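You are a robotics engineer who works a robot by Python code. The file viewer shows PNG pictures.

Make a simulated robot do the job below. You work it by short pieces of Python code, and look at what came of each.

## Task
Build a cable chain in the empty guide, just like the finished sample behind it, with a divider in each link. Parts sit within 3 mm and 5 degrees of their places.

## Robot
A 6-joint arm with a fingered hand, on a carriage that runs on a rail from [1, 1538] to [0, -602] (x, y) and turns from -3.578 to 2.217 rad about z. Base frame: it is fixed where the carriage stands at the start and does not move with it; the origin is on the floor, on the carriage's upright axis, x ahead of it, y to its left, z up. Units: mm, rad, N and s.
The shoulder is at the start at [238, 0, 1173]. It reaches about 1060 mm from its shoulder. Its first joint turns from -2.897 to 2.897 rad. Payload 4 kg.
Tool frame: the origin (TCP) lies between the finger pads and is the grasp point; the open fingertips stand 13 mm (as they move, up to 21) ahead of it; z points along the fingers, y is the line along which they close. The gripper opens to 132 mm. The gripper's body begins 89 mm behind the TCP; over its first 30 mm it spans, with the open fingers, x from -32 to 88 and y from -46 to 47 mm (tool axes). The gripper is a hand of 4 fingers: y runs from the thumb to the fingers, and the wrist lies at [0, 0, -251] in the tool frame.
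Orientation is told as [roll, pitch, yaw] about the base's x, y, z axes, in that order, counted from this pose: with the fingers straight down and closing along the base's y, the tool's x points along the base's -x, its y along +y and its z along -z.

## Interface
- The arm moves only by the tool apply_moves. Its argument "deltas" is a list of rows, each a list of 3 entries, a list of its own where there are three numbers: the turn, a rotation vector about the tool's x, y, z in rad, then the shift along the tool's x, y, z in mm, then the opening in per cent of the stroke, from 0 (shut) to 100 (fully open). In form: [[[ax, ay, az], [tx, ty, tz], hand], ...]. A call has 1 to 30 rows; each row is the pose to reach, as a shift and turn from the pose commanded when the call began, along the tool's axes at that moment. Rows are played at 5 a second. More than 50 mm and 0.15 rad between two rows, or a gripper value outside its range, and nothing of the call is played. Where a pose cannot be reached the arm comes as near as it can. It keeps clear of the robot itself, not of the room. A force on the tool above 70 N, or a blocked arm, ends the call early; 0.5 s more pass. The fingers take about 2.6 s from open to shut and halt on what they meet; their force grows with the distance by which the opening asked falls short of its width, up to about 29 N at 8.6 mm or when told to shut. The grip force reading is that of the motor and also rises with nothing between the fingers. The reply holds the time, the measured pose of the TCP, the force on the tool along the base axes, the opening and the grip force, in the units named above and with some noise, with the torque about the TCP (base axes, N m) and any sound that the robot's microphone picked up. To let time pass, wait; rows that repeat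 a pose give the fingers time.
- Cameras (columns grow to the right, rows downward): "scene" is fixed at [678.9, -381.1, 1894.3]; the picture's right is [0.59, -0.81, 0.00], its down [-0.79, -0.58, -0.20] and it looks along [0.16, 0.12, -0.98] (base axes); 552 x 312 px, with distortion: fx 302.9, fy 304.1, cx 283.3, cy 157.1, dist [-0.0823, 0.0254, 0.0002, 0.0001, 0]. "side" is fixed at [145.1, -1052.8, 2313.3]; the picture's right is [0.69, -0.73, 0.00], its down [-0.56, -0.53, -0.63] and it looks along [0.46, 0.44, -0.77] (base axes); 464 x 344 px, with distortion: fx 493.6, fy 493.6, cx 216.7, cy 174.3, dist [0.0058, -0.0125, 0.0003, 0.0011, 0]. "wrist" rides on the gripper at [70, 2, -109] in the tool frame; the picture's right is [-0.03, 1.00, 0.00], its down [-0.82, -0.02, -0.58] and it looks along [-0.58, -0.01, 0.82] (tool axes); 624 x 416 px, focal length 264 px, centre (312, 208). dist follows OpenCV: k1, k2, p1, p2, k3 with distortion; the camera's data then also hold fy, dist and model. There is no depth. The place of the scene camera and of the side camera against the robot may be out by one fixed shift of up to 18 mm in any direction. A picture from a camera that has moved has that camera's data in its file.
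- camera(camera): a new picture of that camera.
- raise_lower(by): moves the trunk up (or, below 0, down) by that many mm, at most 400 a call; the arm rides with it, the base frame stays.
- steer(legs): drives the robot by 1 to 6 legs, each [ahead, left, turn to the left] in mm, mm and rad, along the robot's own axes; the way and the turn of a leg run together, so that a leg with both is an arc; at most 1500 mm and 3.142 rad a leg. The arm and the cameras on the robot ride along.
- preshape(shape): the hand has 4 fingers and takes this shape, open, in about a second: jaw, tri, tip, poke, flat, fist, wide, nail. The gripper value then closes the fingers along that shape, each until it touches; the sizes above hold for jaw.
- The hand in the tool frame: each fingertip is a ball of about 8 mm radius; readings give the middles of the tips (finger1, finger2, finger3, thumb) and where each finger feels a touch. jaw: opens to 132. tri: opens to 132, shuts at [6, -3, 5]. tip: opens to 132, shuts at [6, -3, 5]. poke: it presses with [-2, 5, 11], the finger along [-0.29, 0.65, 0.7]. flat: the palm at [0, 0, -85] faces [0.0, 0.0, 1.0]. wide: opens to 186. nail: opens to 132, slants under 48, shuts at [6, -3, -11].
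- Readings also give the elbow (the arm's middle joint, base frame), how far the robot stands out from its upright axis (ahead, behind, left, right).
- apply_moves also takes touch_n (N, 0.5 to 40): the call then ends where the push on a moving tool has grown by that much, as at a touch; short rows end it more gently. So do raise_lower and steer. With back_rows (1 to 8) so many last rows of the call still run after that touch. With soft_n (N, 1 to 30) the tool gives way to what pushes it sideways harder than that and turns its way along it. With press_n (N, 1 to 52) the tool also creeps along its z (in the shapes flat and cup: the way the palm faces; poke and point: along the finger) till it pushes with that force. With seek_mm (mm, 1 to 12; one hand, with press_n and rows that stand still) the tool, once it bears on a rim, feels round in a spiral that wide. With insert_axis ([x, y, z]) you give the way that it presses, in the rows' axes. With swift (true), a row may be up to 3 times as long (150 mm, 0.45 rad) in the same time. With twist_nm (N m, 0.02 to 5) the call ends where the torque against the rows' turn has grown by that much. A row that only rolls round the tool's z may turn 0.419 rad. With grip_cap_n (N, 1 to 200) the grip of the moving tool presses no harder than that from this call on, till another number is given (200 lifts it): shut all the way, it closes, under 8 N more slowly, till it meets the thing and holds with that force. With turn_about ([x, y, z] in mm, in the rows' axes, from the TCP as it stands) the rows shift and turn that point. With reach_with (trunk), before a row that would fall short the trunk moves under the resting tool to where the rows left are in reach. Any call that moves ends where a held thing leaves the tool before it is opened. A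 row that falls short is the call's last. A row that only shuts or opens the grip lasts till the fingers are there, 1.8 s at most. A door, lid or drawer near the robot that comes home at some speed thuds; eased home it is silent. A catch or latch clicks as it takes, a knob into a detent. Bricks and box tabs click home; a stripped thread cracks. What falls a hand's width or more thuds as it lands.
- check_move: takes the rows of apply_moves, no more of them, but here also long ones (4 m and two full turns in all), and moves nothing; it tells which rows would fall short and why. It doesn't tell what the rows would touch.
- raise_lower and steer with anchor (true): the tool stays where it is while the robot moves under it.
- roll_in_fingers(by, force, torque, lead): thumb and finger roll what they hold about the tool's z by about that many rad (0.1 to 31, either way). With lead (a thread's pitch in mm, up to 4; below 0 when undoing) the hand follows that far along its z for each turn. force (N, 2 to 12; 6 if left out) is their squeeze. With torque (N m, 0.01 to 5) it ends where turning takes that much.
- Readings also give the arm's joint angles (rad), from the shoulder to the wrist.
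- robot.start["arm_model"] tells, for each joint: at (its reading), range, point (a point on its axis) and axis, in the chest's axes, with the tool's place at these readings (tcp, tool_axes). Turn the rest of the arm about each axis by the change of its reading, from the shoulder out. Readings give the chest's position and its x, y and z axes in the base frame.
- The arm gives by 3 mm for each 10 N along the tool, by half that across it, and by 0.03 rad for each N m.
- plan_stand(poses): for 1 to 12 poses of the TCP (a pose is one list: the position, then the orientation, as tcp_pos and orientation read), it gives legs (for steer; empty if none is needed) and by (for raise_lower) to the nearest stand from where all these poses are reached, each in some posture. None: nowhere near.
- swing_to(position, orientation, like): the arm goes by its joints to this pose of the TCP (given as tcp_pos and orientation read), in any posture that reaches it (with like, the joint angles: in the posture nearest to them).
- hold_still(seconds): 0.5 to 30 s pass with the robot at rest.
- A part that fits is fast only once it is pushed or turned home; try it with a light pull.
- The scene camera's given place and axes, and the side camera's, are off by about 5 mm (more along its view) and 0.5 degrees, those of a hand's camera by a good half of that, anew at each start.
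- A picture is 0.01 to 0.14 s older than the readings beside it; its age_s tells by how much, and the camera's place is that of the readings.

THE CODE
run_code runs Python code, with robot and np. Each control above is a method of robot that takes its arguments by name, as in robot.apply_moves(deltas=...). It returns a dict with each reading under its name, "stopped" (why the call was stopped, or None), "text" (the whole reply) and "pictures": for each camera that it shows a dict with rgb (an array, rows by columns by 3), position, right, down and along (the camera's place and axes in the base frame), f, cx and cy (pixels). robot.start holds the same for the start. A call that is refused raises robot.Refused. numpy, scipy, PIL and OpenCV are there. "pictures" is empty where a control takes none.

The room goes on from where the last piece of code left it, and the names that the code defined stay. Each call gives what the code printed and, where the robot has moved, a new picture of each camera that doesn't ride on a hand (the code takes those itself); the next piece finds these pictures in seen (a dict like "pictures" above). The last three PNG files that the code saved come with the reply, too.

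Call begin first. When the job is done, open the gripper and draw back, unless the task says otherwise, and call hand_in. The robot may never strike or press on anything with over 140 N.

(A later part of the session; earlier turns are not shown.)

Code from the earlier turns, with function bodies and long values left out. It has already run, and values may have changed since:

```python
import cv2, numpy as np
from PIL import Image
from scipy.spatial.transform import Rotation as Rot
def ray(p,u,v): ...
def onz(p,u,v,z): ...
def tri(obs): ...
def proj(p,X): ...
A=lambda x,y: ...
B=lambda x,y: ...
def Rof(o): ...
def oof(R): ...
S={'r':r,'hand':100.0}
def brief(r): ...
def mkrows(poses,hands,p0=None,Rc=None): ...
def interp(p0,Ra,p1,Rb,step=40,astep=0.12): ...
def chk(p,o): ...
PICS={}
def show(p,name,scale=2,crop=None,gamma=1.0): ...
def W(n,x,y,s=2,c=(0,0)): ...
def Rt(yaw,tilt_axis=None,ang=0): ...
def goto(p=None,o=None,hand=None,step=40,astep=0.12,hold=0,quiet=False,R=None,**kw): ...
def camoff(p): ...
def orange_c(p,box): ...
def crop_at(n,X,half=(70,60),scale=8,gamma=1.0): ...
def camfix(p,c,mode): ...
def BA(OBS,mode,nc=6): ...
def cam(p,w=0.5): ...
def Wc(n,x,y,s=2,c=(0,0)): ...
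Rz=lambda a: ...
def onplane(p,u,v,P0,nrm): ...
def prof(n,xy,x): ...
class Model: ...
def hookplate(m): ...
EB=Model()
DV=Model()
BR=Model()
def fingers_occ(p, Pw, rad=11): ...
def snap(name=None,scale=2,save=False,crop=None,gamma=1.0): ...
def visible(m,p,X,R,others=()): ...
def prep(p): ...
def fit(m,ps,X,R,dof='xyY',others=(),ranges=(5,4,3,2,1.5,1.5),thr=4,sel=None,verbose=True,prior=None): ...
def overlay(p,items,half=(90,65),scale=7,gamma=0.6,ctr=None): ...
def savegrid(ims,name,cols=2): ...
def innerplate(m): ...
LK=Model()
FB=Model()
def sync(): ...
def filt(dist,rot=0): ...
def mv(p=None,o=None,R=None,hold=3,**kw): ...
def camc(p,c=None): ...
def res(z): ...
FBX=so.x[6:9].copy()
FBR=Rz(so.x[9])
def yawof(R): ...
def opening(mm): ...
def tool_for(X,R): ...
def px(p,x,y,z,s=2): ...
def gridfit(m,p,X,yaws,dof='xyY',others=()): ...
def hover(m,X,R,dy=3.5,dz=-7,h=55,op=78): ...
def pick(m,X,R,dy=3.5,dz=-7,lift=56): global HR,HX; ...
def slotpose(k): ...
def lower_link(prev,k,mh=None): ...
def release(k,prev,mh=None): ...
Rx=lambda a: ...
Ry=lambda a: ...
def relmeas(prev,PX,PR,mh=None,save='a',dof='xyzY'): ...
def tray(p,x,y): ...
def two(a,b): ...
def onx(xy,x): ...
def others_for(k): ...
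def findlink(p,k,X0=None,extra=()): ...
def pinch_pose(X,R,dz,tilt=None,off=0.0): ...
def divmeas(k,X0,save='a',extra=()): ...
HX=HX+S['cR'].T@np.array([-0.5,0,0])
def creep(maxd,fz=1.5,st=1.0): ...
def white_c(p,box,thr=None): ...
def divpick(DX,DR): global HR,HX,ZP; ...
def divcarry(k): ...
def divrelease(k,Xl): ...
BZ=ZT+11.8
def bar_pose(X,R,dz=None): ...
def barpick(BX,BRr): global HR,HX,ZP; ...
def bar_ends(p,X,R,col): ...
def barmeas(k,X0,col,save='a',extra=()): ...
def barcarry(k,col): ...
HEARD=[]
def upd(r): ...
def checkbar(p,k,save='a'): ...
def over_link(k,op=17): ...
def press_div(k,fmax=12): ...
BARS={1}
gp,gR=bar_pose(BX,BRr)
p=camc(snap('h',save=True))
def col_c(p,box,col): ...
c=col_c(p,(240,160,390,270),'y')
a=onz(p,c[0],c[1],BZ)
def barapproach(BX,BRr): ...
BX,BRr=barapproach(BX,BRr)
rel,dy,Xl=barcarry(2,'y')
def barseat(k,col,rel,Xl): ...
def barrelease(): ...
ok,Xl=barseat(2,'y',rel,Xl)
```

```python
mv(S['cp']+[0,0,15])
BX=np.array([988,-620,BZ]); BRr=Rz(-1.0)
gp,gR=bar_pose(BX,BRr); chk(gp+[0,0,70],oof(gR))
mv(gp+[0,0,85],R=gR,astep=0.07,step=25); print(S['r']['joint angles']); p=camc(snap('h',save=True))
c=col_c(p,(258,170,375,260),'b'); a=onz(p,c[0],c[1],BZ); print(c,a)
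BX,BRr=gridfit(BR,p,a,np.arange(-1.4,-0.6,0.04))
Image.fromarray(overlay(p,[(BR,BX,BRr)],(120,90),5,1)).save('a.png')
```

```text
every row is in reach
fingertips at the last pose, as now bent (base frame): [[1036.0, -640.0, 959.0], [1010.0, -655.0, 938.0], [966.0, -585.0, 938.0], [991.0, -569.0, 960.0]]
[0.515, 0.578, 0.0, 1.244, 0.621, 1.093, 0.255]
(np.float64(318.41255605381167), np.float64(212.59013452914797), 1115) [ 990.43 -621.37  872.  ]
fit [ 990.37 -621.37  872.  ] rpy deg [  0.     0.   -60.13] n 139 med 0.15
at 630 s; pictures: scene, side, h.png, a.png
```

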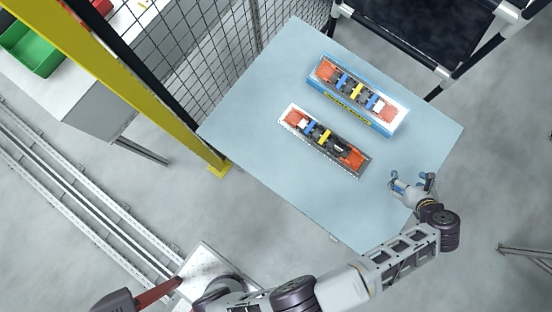

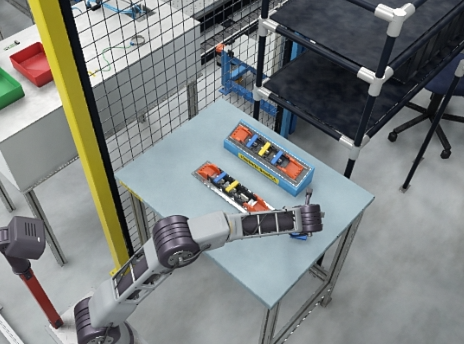

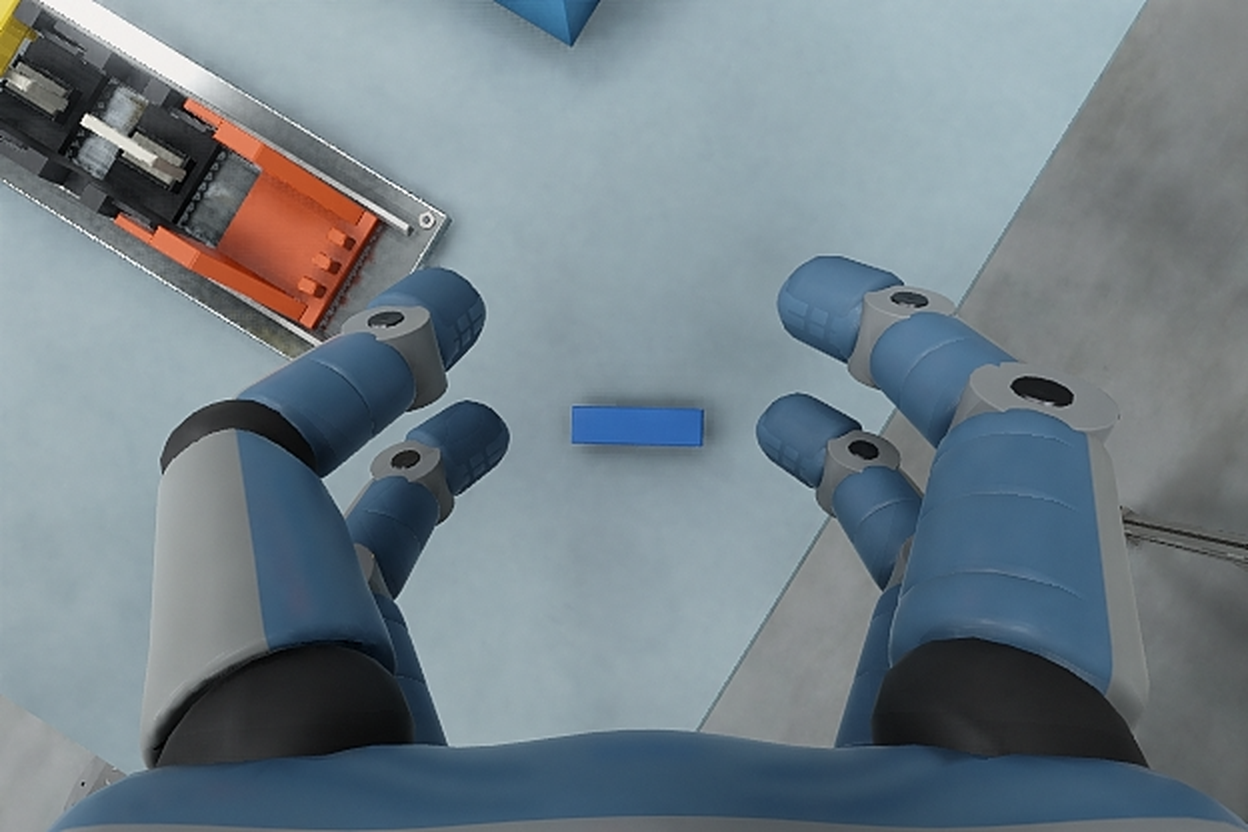

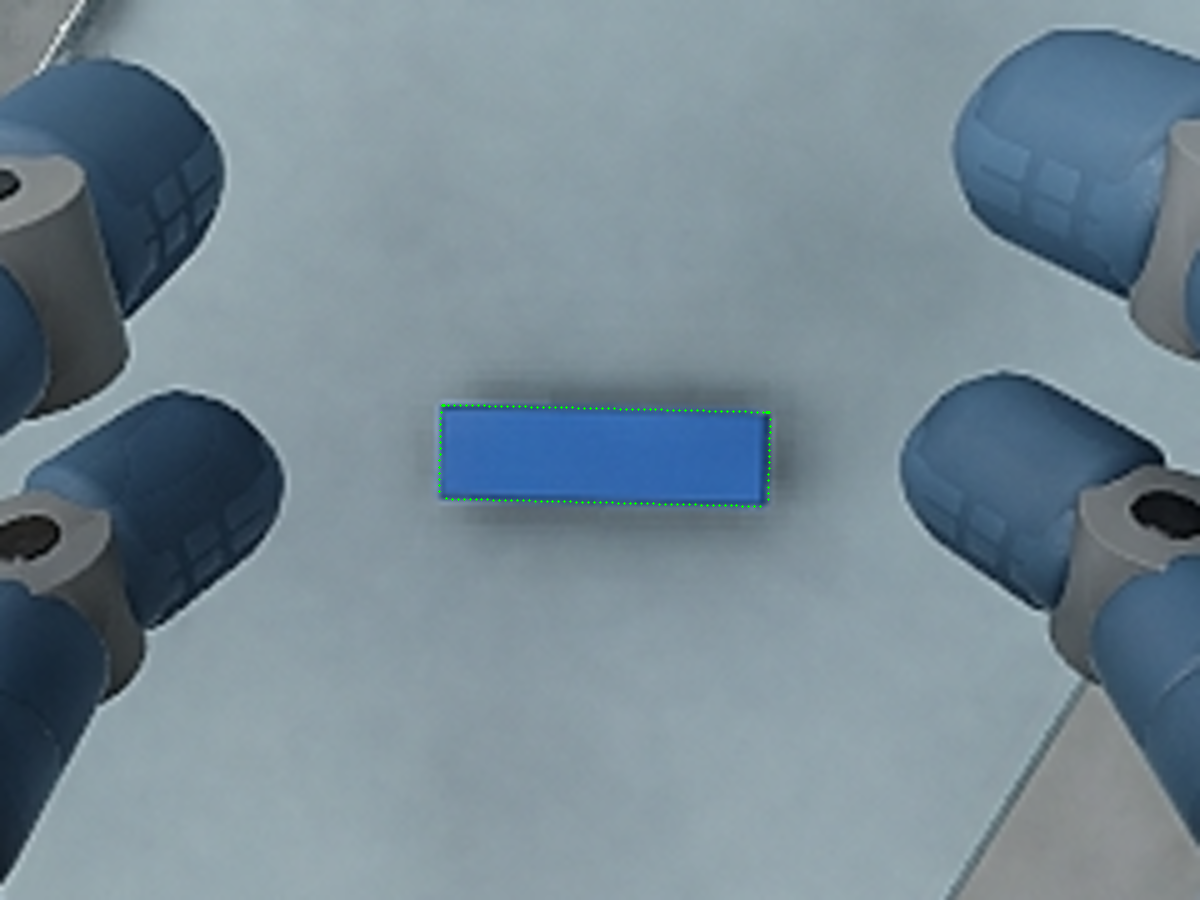

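```python
BX,BRr=barapproach(BX,BRr); barpick(BX,BRr); HX[1]=0.0
rel,dy,Xl=barcarry(3,'b')
```

```text
fit [ 990.73 -620.96  872.  ] rpy deg [  0.     0.   -60.05] n 139 med 0.18
1 [0.21, -0.07, 0.39] None
0 [0.72, -0.05, 2.19] [None, None, [-23.0, -41.8, 14.1], None]
fit [ 991.61 -620.57  872.  ] rpy deg [  0.     0.   -60.09] n 141 med 0.21
[0.88 0.39 0.  ]
t 641.5 p [999.8, -615.8, 887.4] o [0.003, 0.623, -2.622] F [0.2, 0.4, 5.0] M [0.07, 0.09, 0.03] w 42.7 ff 0.0 stop None
   > mean force: [-0.65, 0.14, 3.75]
   > touch: [-, [-19.3, 27.8, 7.0], [-20.5, -30.9, 8.8], -]
   > joints allow a turn about the tool's z of: [2.793, -3.142]
[[18.6, 28.3, 5.5], [-17.9, 33.2, 6.1], [-17.2, -33.1, 6.4], [18.9, -27.8, 4.3]]
fit [ 992.53 -621.12  872.  ] rpy deg [  0.     0.   -59.95] n 108 med 0.24
t 644.4 p [1000.6, -614.9, 924.8] o [0.002, 0.623, -2.622] F [0.0, 0.3, 0.0] M [-0.01, 0.01, -0.05] w 42.7 ff 0.1 stop None
   > mean force: [-0.19, -0.06, -0.13]
   > touch: [-, [-17.6, 27.7, 6.0], [-18.1, -27.9, 6.5], -]
   > joints allow a turn about the tool's z of: [2.793, -3.142]
fit [ 992.03 -621.03  914.  ] rpy deg [  0.     0.   -60.01] n 109 med 0.25
in hand [-15.84   0.71   3.84]
t 651.6 p [979.0, -370.7, 925.0] o [-0.002, 0.622, -1.579] F [-0.3, -0.2, 0.7] M [0.0, 0.05, 0.0] w 42.7 ff 0.0 stop None
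   > mean force: [-0.1, -0.32, -0.48]
   > touch: [-, [-17.1, 28.1, 6.0], [-18.8, -28.2, 5.1], -]
   > joints allow a turn about the tool's z of: [3.316, -2.618]
fit [ 979.8  -381.69  896.35] rpy deg [ 0.    0.   -0.29] n 398 med 0.28
ends [-27.8  27.9 -27.9  28. ] rel [-0.83 -0.07 16.37] yaw 0.02 in hand [-15.84   0.05   3.84]
at 652 s; pictures: scene, side, b.png, a.png
```

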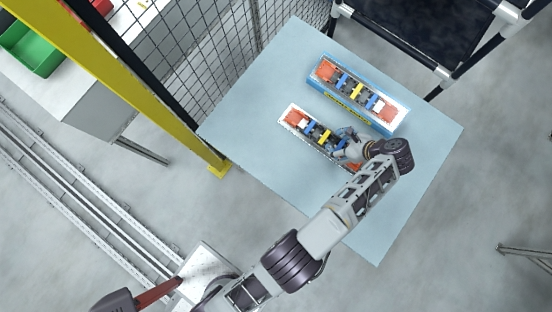

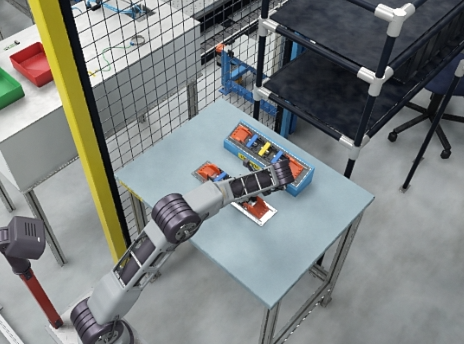

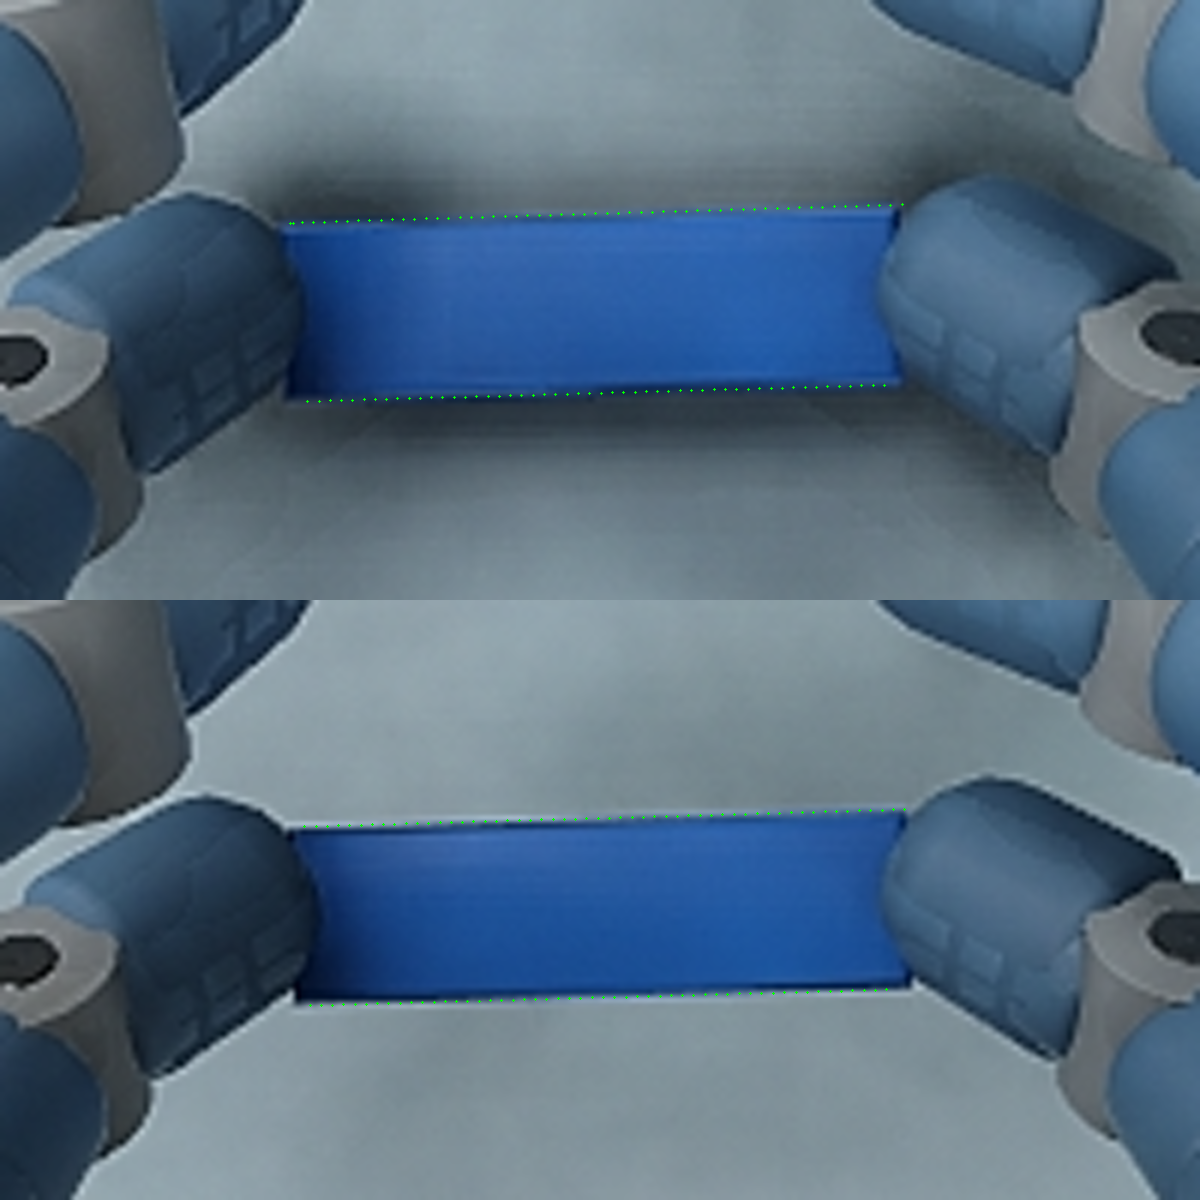

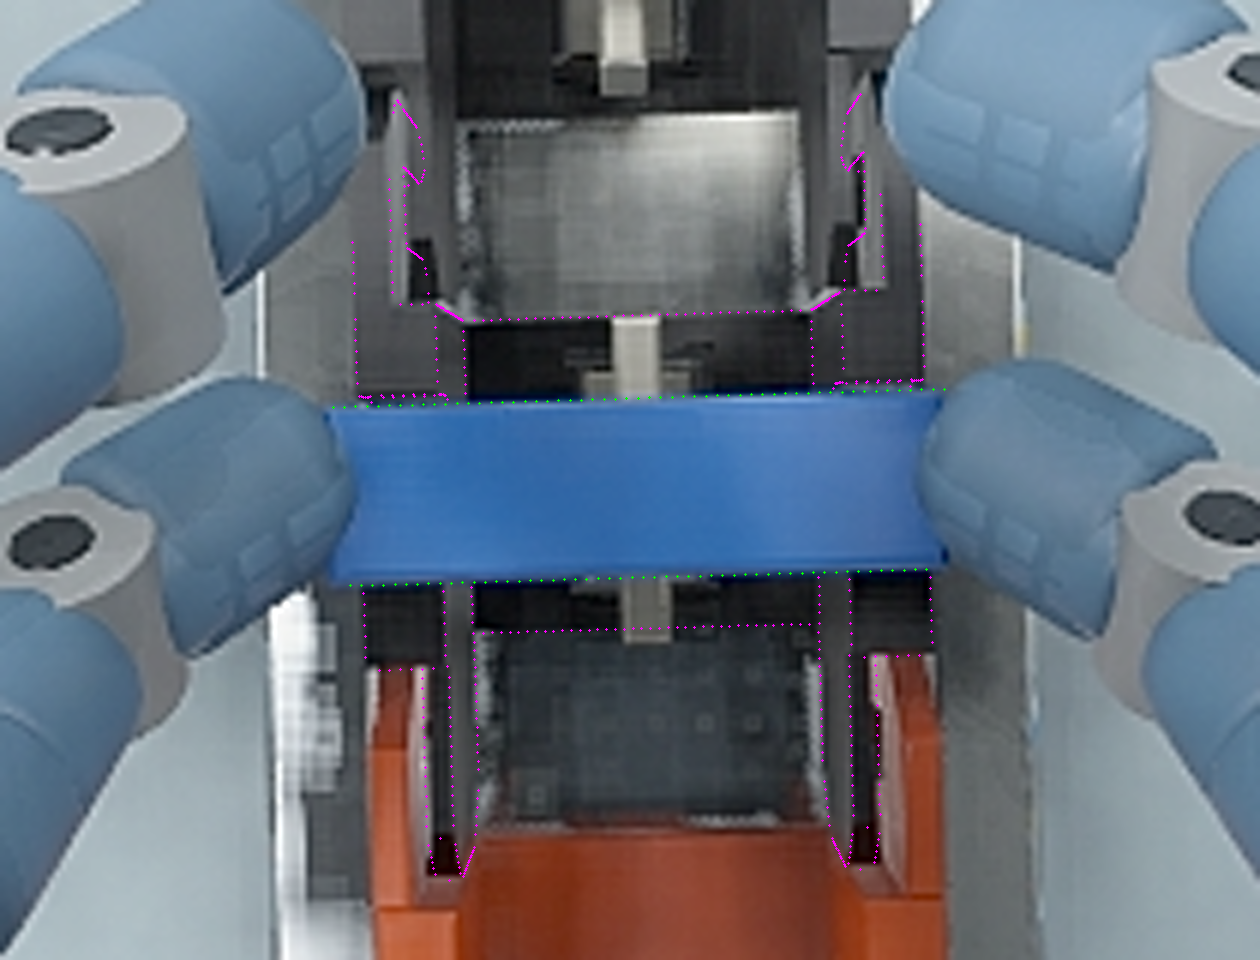

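```python
ok,Xl=barseat(3,'b',rel,Xl); print(ok)
if ok: barrelease(); BARS.add(3)
```

```text
t 653.7 p [979.0, -371.2, 918.8] o [-0.002, 0.622, -1.579] F [0.1, -0.1, -0.5] M [0.04, 0.01, 0.04] w 42.7 ff 0.1 stop None
   > mean force: [0.07, -0.04, 0.05]
   > touch: [-, [-18.4, 27.2, 6.6], [-17.5, -27.8, 6.0], -]
   > joints allow a turn about the tool's z of: [3.316, -2.618]
fit [ 980.24 -381.83  896.25] rpy deg [ 0.    0.   -0.34] n 377 med 0.28
ends [-28.   28.  -27.9  28. ] rel [-0.55  0.18 10.1 ] yaw 0.15 in hand [-15.81   0.02   3.86]
1 z 917.7 918.0 [-0.07, -0.02, 0.02]
2 z 916.7 917.4 [0.08, 0.07, 0.35]
3 z 915.7 915.2 [0.01, -0.19, -0.21]
4 z 914.7 915.3 [0.29, 0.03, -0.03]
5 z 913.7 913.1 [-0.33, -0.36, -0.09]
6 z 912.7 911.1 [-0.13, -0.25, 0.02]
7 z 911.7 911.1 [-0.12, -0.05, -0.14]
8 z 910.7 911.1 [-0.33, -0.05, 0.33]
9 z 909.7 910.9 [0.37, 0.35, 2.7]
   !! 662.8 heard: snap
10 z 908.7 910.8 [0.53, 0.82, 4.91]
fit [ 979.83 -381.73  894.14] rpy deg [ 0.    0.   -0.38] n 369 med 0.23
ends [-27.6  28.3 -28.3  28.3] rel [0.01 0.13 2.21] yaw -0.05 in hand [-15.77   0.17   3.89]
True
55 54.3 [0.17, 0.8, 0.86] [None, [-18.2, 28.5, 4.8], [-18.2, -28.0, 5.2], None]
68 67.0 [0.03, 0.18, -0.17] None
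at 671 s; pictures: scene, side, a.png
```

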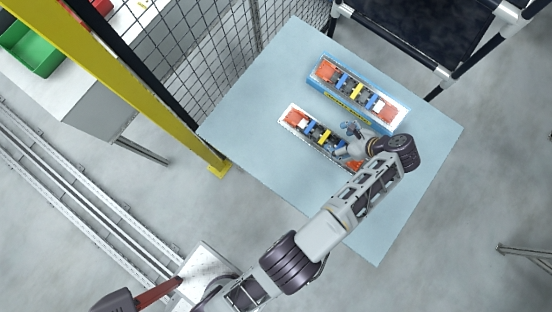

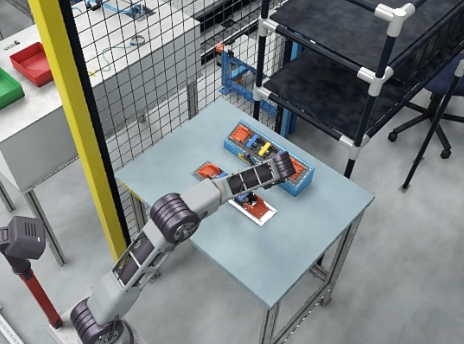

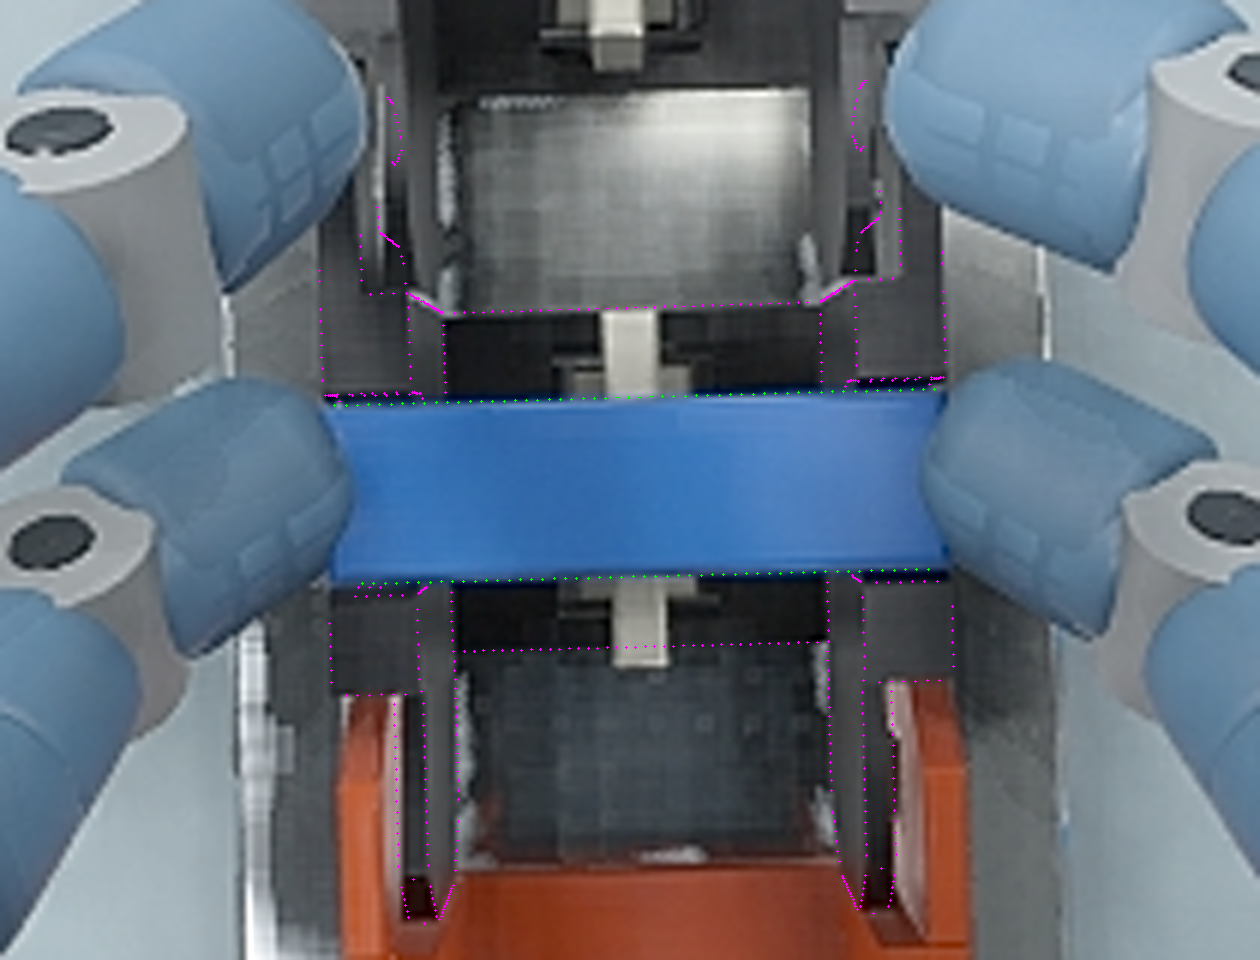

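```python
mv(S['cp']+[0,0,20],hand=100)
mv([905,-322,985],R=Rt(-np.pi,[0,1,0],-0.45),astep=0.08,step=25); p=camc(snap('F1')); print(S['r']['joint angles'])
show(PICS['F1'],'a',2.4,(30,20,594,220),0.75)
def chainfit(p,O,RO,dof='xyY',ks=(0,1,2,3,4)):
    ms=[FB,LK,LK,LK,EB]; nom=[(ms[k],O+RO@[0,-60*k,0],RO) for k in range(5)]
    bars=[(BR,nom[k][1],RO) for k in (1,2,3)]; dv=[(DV,nom[k][1]+RO@[0,0,-8.4],RO) for k in (1,2,3)]; out={}
    for k in ks:
        oth=[nom[j] for j in range(5) if j!=k]+bars+dv
        X,R=fit(ms[k],p,nom[k][1],RO,'xy',others=oth,ranges=(3,2),verbose=False); out['L%d'%k]=(ms[k],)+fit(ms[k],p,X,R,dof,others=oth,ranges=(2,1.5,1.5),verbose=False)
        if k in (1,2,3):
            Xl,Rl=out['L%d'%k][1:]
            out['B%d'%k]=(BR,)+fit(BR,p,Xl,Rl,'xyY',others=[(LK,Xl,Rl)],ranges=(2,1.5),verbose=False)
            out['D%d'%k]=(DV,)+fit(DV,p,Xl+Rl@[0,0,-8.4],Rl,'xy',others=[(BR,Xl,Rl),(LK,Xl,Rl)],ranges=(2,1.5),verbose=False)
    return out
def report(out,O,RO):
    for n,(m,X,R) in out.items(): print(n,(RO.T@(X-O))+[0,60*int(n[1]),0],round(np.degrees(yawof(RO.T@R)),1))
out=chainfit(p,FBX,FBR); report(out,FBX,FBR)
Image.fromarray(overlay(p,list(out.values()),(280,70),2,0.75,ctr=slotpose(2)-[0,0,12])).save('b.png')
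```

```text
[-0.119, 0.169, 0.0, 1.758, -0.073, 0.764, 1.735]
L0 [ 1.21 -1.41  0.  ] -0.4
L1 [ 0.97 -1.39  0.  ] -0.2
B1 [ 0.72 -1.02  0.  ] -1.5
D1 [ 1.49 -2.08 -8.4 ] -0.2
L2 [ 0.99 -1.86  0.  ] -0.4
B2 [ 1.21 -1.71  0.  ] -0.0
D2 [ 0.76 -1.75 -8.4 ] -0.4
L3 [ 1.09 -2.25  0.  ] -0.1
B3 [ 1.09 -2.35  0.  ] 0.1
D3 [ 0.98 -2.65 -8.4 ] -0.1
L4 [ 0.01 -0.77  0.  ] 0.2
at 677 s; pictures: scene, side, a.png, b.png
```

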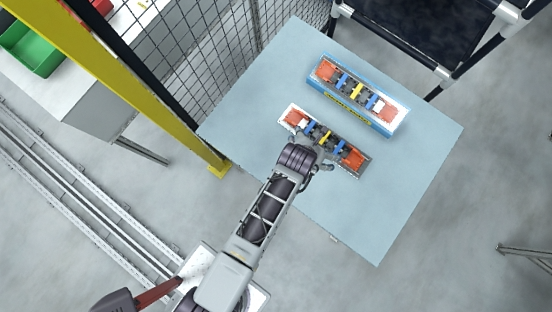

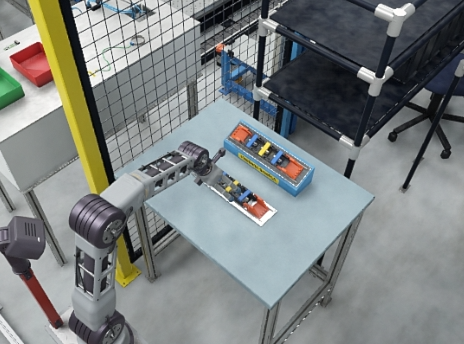

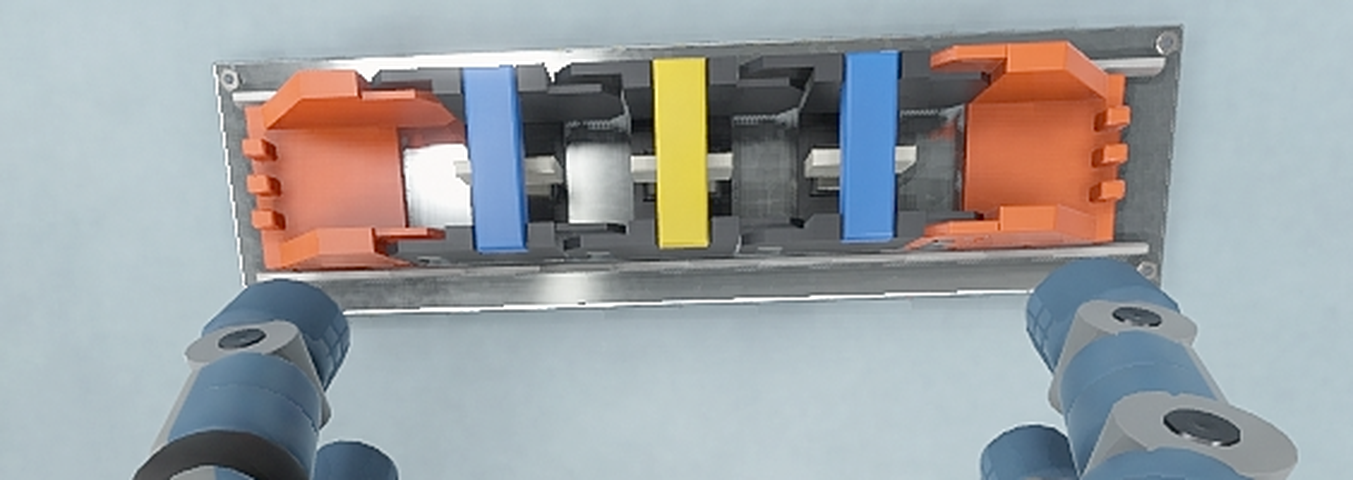

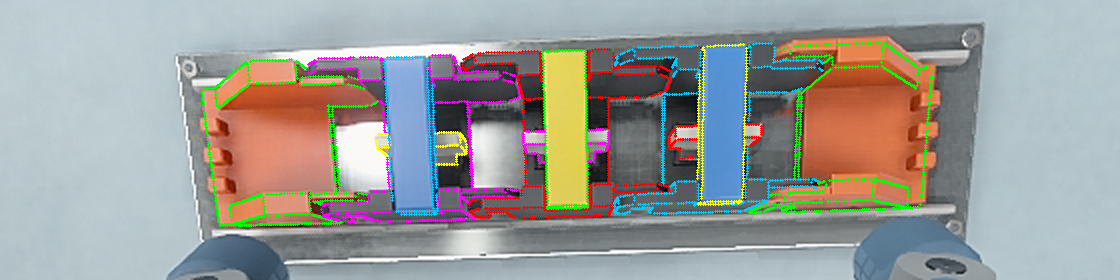

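```python
mv([965,-440,960],R=Rt(-np.pi,[0,1,0],-0.5),astep=0.08,step=25); p=camc(snap('F2'))
X3,R3=findlink(p,3,extra=[(BR,slotpose(3),FBR),(DV,slotpose(3)-[0,0,8.4],FBR)])
best=[]
for dy_ in (-1.5,0,1.5):
    XE,RE=fit(EB,p,X3+FBR@[0,-60+dy_,0],FBR,'xy',others=[(LK,X3,R3)],ranges=(3,2),verbose=False); XE,RE=fit(EB,p,XE,RE,'xyY',others=[(LK,X3,R3)],ranges=(2,1.5,1.5))
print('EB rel link3',FBR.T@(XE-X3))
u0,v0=190,70
def ov(p,items,u0,v0,w=260,h=150,s=5):
    im=cv2.resize((255*(p['rgb'][v0:v0+h,u0:u0+w]/255.)**0.8).astype(np.uint8),None,fx=s,fy=s,interpolation=cv2.INTER_CUBIC)
    for m,X,R in items:
        v_=visible(m,p,X,R)
        for a,b in proj(p,m.P[v_]@R.T+X): cv2.circle(im,(int(round((a-u0+.5)*s-.5)),int(round((b-v0+.5)*s-.5))),1,(0,255,0),-1)
    return im
Image.fromarray(ov(p,[(EB,XE,RE)],u0,v0)).save('a.png'); pE=p
q=PICS['n0']; q['cp']=q['tcp']; q['cR']=q['R']; q=camc(q); Rs_=Rot.from_euler('xyz',[0,-0.436,-0.005]).as_matrix()
XS,RS=fit(EB,q,[1155,-442,957],Rs_,'xy',ranges=(6,5,4,3,2)); XS,RS=fit(EB,q,XS,RS,'xyzPY',ranges=(3,2,1.5,1.5))
Image.fromarray(ov(q,[(EB,XS,RS)],230,110)).save('b.png')
```

```text
fit [ 980.12 -383.29  895.53] rpy deg [ 0.    0.   -0.52] n 478 med 0.29
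fit [ 980.18 -443.62  895.53] rpy deg [ 0.    0.   -0.42] n 447 med 0.21
fit [ 980.18 -443.62  895.53] rpy deg [ 0.    0.   -0.42] n 447 med 0.21
fit [ 980.18 -443.62  895.53] rpy deg [ 0.    0.   -0.42] n 447 med 0.21
EB rel link3 [  0.42 -60.33   0.  ]
fit [1156.25 -441.37  957.58] rpy deg [  0.   -24.98  -0.29] n 621 med 0.34
fit [1156.1  -441.26  957.88] rpy deg [  0.16 -24.89  -0.66] n 602 med 0.31
at 679 s; pictures: scene, side, a.png, b.png
```

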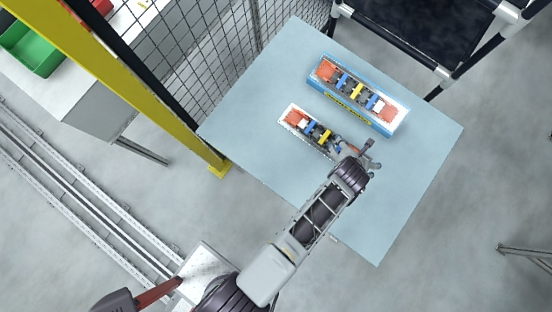

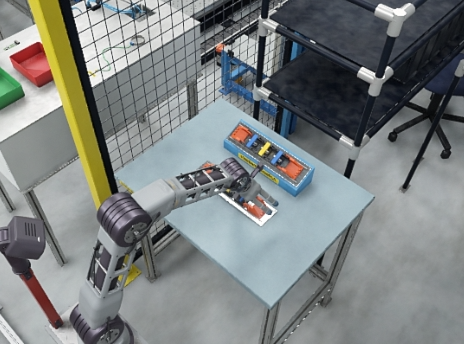

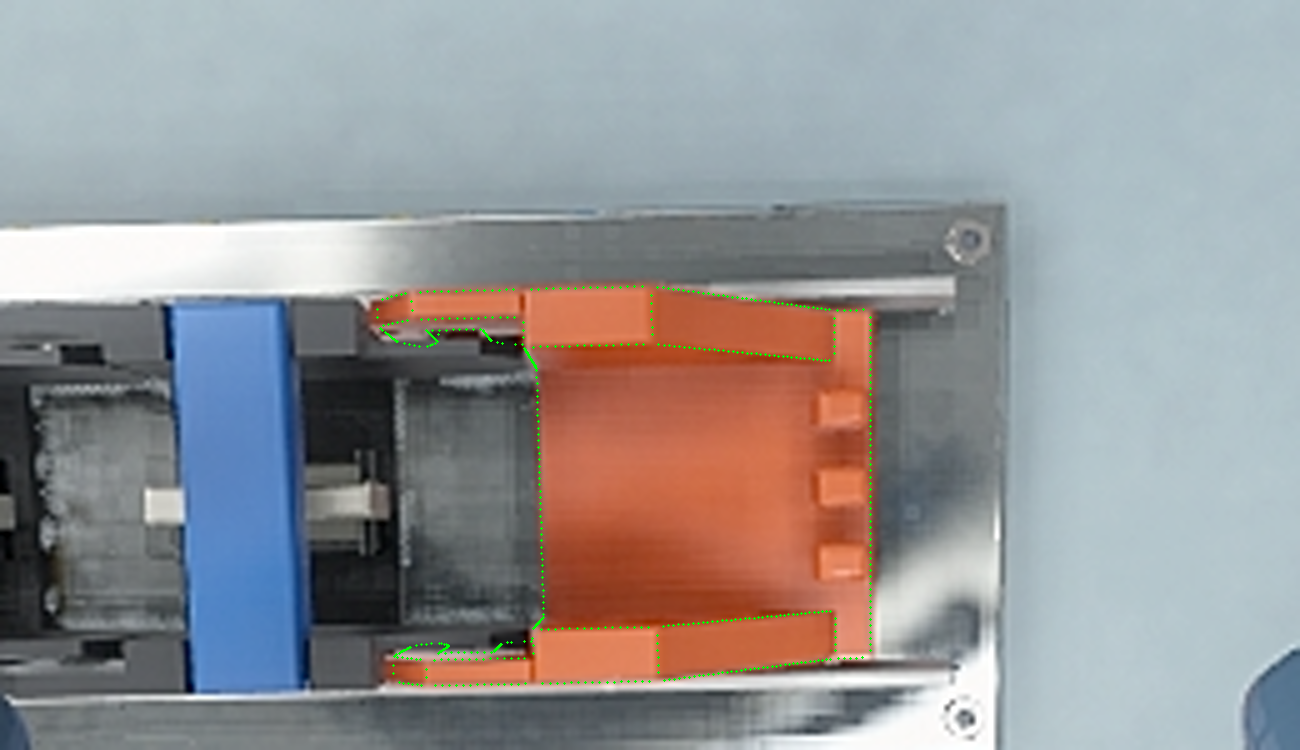

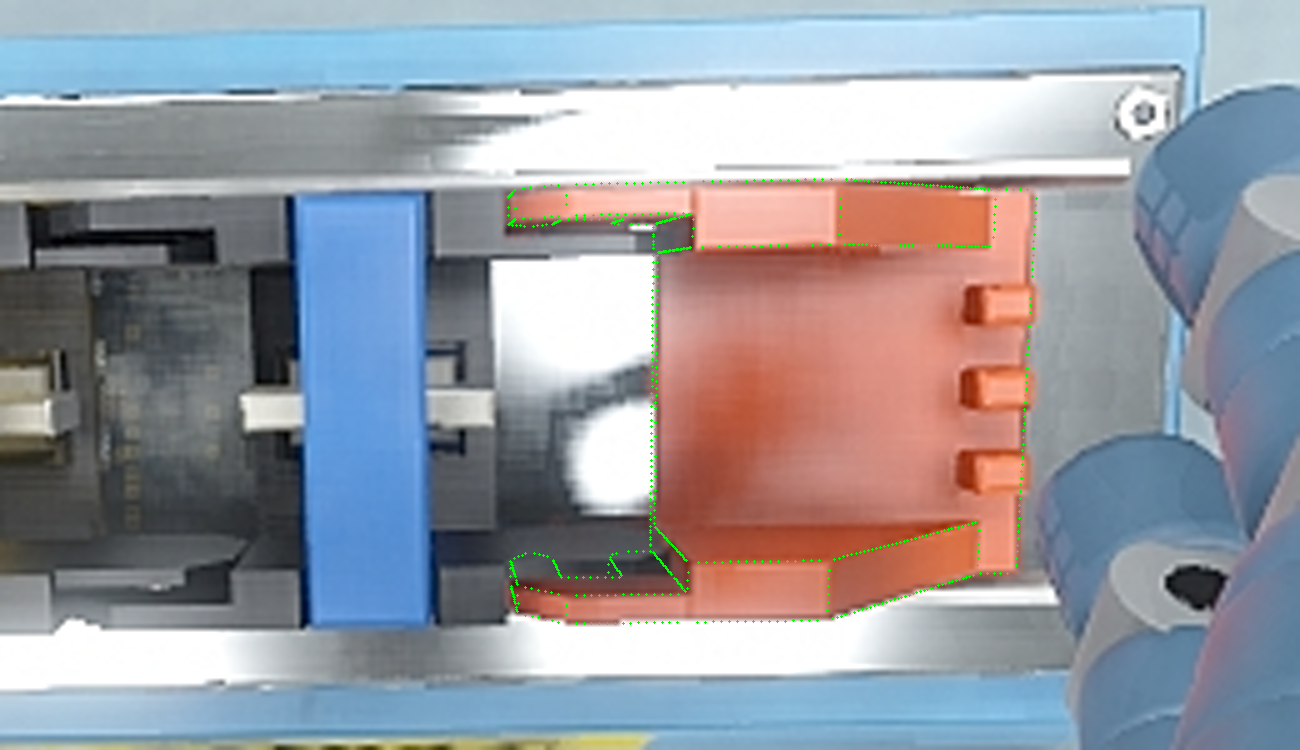

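```python
def inframe(p,X,R,x,y,c,z=-29.5): return R.T@(onplane(p,c[0]+(x+.5)/5-.5,c[1]+(y+.5)/5-.5,X+R@[0,0,z],R[:,2])-X)
print('mine far',inframe(pE,XE,RE,968,240,(190,70)),'near',inframe(pE,XE,RE,964,718,(190,70)),'sample far',inframe(q,XS,RS,1143,112,(230,110)))
mv([900,-400,975],[0,0,-1.6]); ims=[]
for k,y in [(3,-400),(2,-322),(1,-245)]:
    mv([905,y,940],[0,0,0]); p=camc(snap('G%d'%k)); checkbar(p,k,save=None)
    ims.append(cv2.resize((255*(p['rgb'][160:290,195:435]/255.)**0.7).astype(np.uint8),None,fx=4,fy=4,interpolation=cv2.INTER_CUBIC))
savegrid(ims,'a',1)
```

```text
mine far [ 39.24 -52.36 -29.5 ] near [-39.24 -52.62 -29.5 ] sample far [ 38.94 -52.15 -29.5 ]
fit [ 978.7  -383.23  897.57] rpy deg [0.  0.  0.1] n 535 med 0.34
3 bar [-0.   -0.66  0.05] -0.8 div [ 0.   -0.64 -8.43]
fit [ 978.86 -322.98  897.6 ] rpy deg [ 0.    0.   -0.55] n 512 med 0.33
2 bar [-0.   -0.62 -0.2 ] 0.1 div [-0.   -0.49 -8.89]
fit [ 979.64 -263.48  896.85] rpy deg [ 0.    0.   -0.82] n 487 med 0.33
1 bar [-0.    0.15  0.14] 0.2 div [-0.    0.03 -8.3 ]
at 688 s; pictures: scene, side, a.png
```

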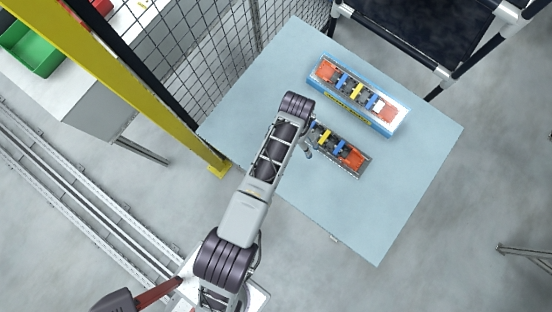

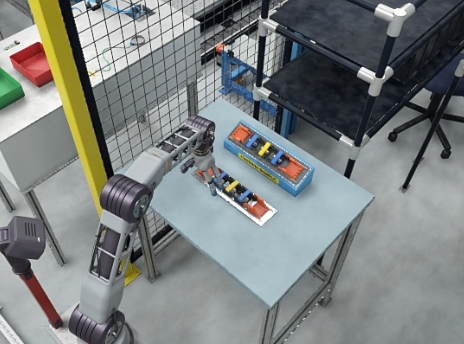

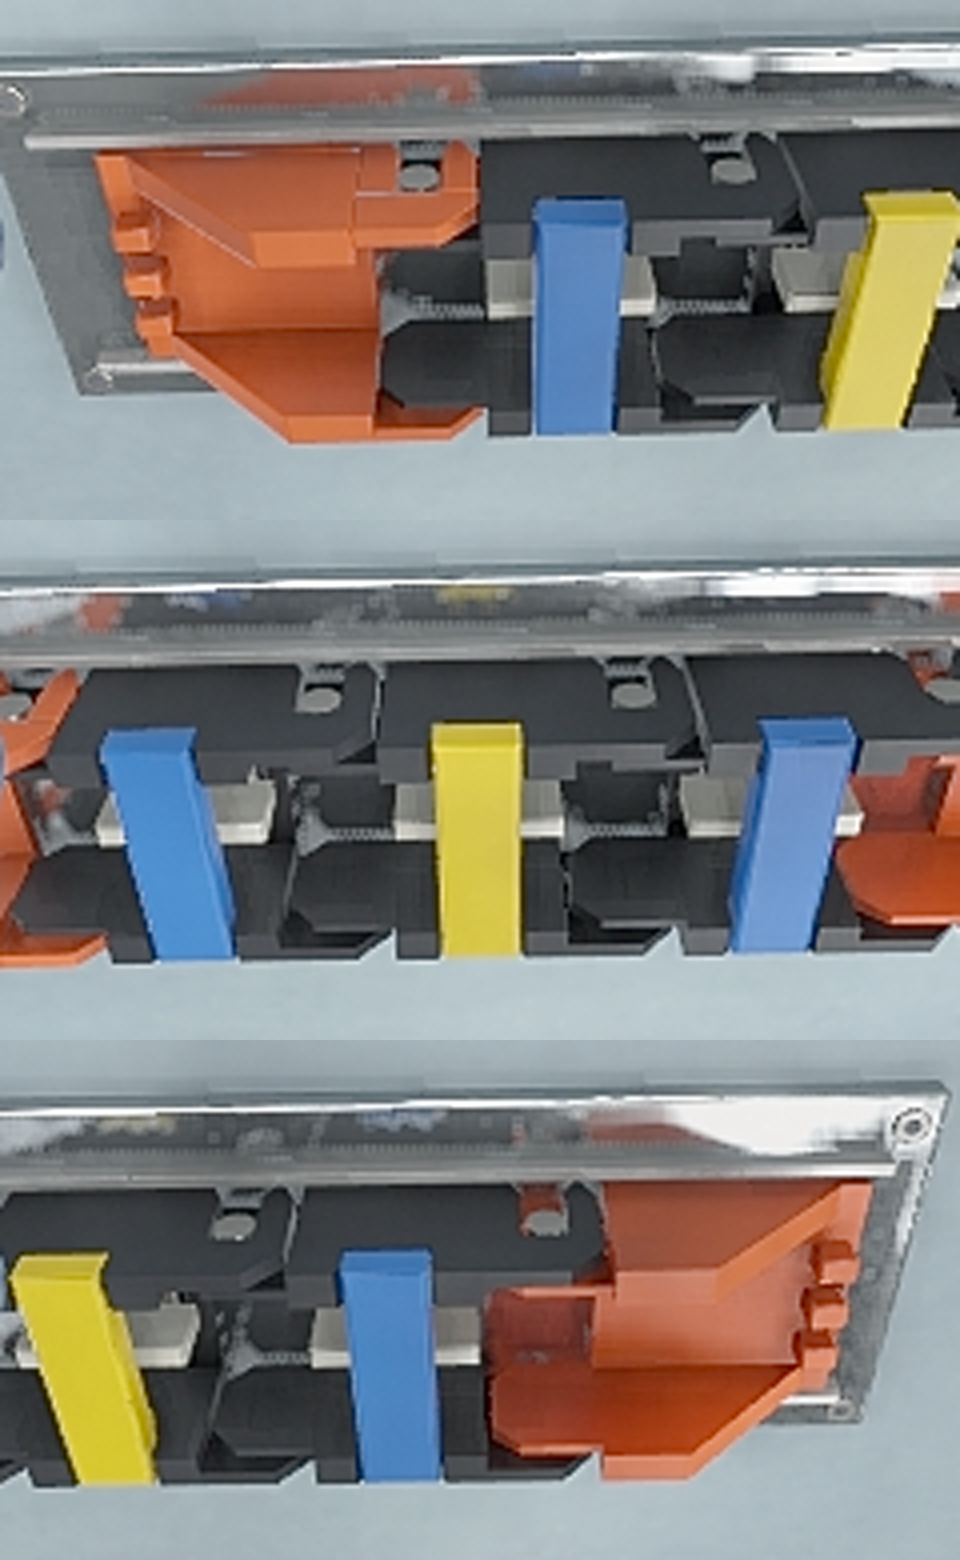

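```python
mv([930,-380,970],[0,0,-0.8]); 
Rg=Rof([0,0,-np.pi/2-0.006]); mv(XE+[0,-9,50],R=Rg,hand=opening(32),hold=6)
p=camc(snap('h')); X,R=fit(EB,p,XE,RE,'xy',others=[(LK,X3,R3)],ranges=(4,3,2,1.5))
r=goto([X[0],X[1]-9,895.8+19],step=5,touch_n=3,hold=1,quiet=True)
creep(14,fz=13,st=1.5); goto(S['cp']+[0,0,10],step=2,quiet=True); mv(S['cp']+[0,0,40],step=10,hand=100)
print(HEARD)
mv([965,-440,960],R=Rt(-np.pi,[0,1,0],-0.5),astep=0.08,step=25); p=camc(snap('F3'))
X3,R3=findlink(p,3,extra=[(BR,slotpose(3),FBR),(DV,slotpose(3)-[0,0,8.4],FBR)])
XE,RE=fit(EB,p,X3+FBR@[0,-60,0],FBR,'xy',others=[(LK,X3,R3)],ranges=(3,2),verbose=False); XE,RE=fit(EB,p,XE,RE,'xyY',others=[(LK,X3,R3)],ranges=(2,1.5,1.5))
print('EB rel link3',FBR.T@(XE-X3)); Image.fromarray(ov(p,[(EB,XE,RE)],190,70)).save('a.png')
```

```text
fit [ 980.19 -443.24  895.53] rpy deg [ 0.    0.   -0.42] n 426 med 0.2
1.5 z 913.3 912.9 [0.26, 0.1, -0.16] None
3.0 z 911.8 912.4 [0.01, -0.22, 1.68] [[18.0, 22.8, 13.3], None, None, None]
4.5 z 910.3 912.3 [0.5, 0.18, 4.09] [[17.1, 23.3, 13.9], None, None, [15.1, -25.9, 14.0]]
6.0 z 908.8 912.2 [-0.04, -0.31, 6.32] [[17.2, 23.0, 13.8], None, None, [14.9, -25.8, 13.8]]
7.5 z 907.3 912.1 [0.17, -0.3, 10.36] [[16.9, 22.2, 14.6], None, None, [16.1, -25.9, 13.8]]
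9.0 z 905.8 912.1 [0.06, -0.07, 12.12] [[15.2, 23.7, 14.0], None, None, [18.9, -27.2, 13.7]]
10.5 z 904.3 912.2 [-0.91, -1.16, 15.13] [[16.2, 22.9, 14.9], None, None, [15.4, -25.3, 13.2]]
[(617.5, 'heard: snap'), (662.8, 'heard: snap')]
fit [ 979.91 -382.52  895.02] rpy deg [ 0.    0.   -0.35] n 521 med 0.26
fit [ 979.98 -442.88  895.02] rpy deg [ 0.    0.   -0.36] n 451 med 0.21
EB rel link3 [  0.43 -60.36   0.  ]
at 710 s; pictures: scene, side, a.png
```

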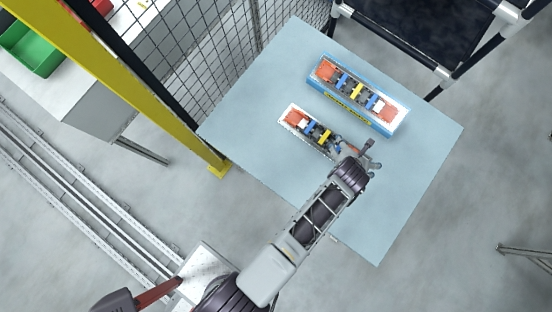

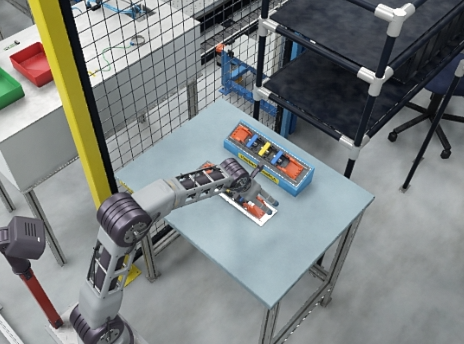

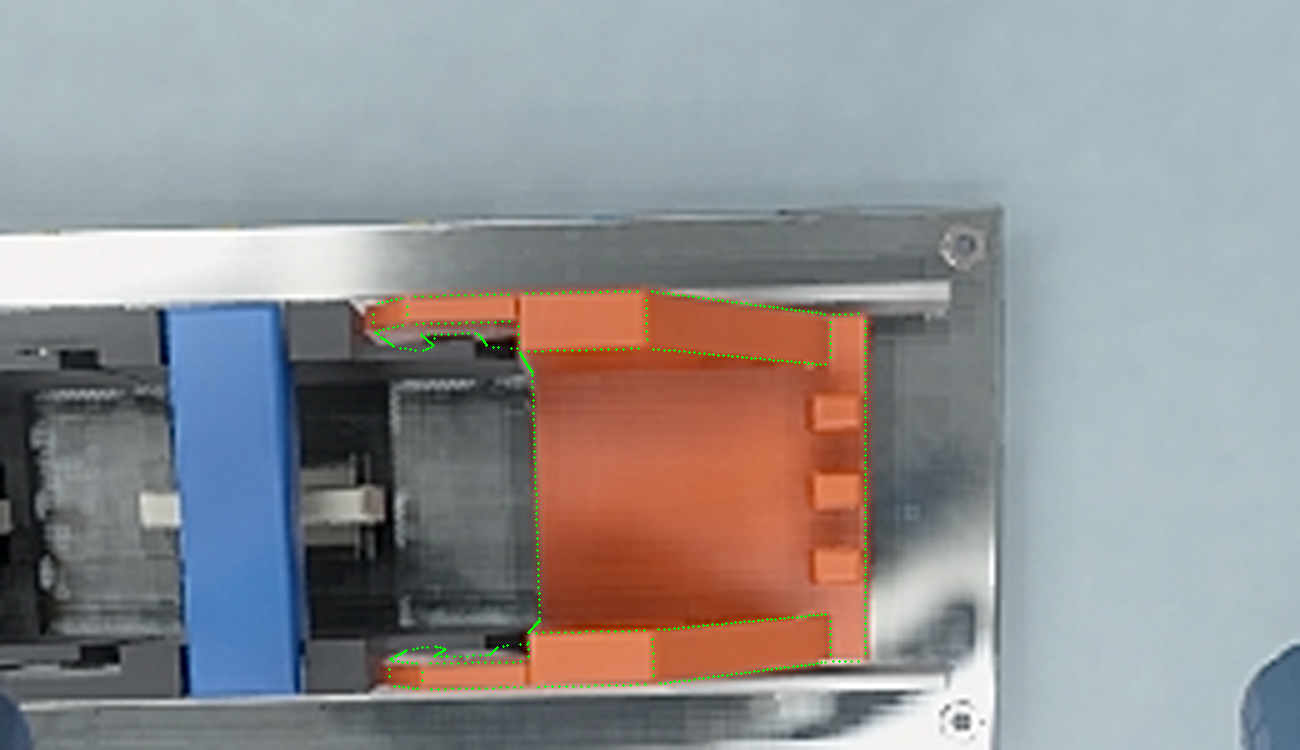

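```python
mv([900,-420,1060],[0,0,-3.0],hand=100)
r=upd(robot.raise_lower(by=280,anchor=True)); sync(); print(r['stopped'])
mv([800,-380,1120],[0,0,-1.5]); mv([850,-330,1080],[0,0,0]); p=snap('final'); 
Image.fromarray(p['rgb'][::-1,::-1][40:300,120:500]).resize((1330,910),Image.LANCZOS).save('a.png')
mv([600,-420,1180],[0,0,0],quiet=False)
robot.hold_still(seconds=3)
s=robot.camera(camera='scene')['pictures']['scene']['rgb']; Image.fromarray(s[10:280,180:480]).resize((1200,1080),Image.LANCZOS).save('b.png')
```

```text
None
t 725.8 p [600.4, -418.5, 1181.3] o [0.003, 0.003, 0.003] F [0.2, -0.9, 0.4] M [0.02, 0.02, -0.04] w 131.7 ff 0.0 stop None
   > mean force: [-0.41, -0.4, -0.17]
   > joints allow a turn about the tool's z of: [4.712, -1.222]
at 729 s; pictures: scene, side, a.png, b.png
```

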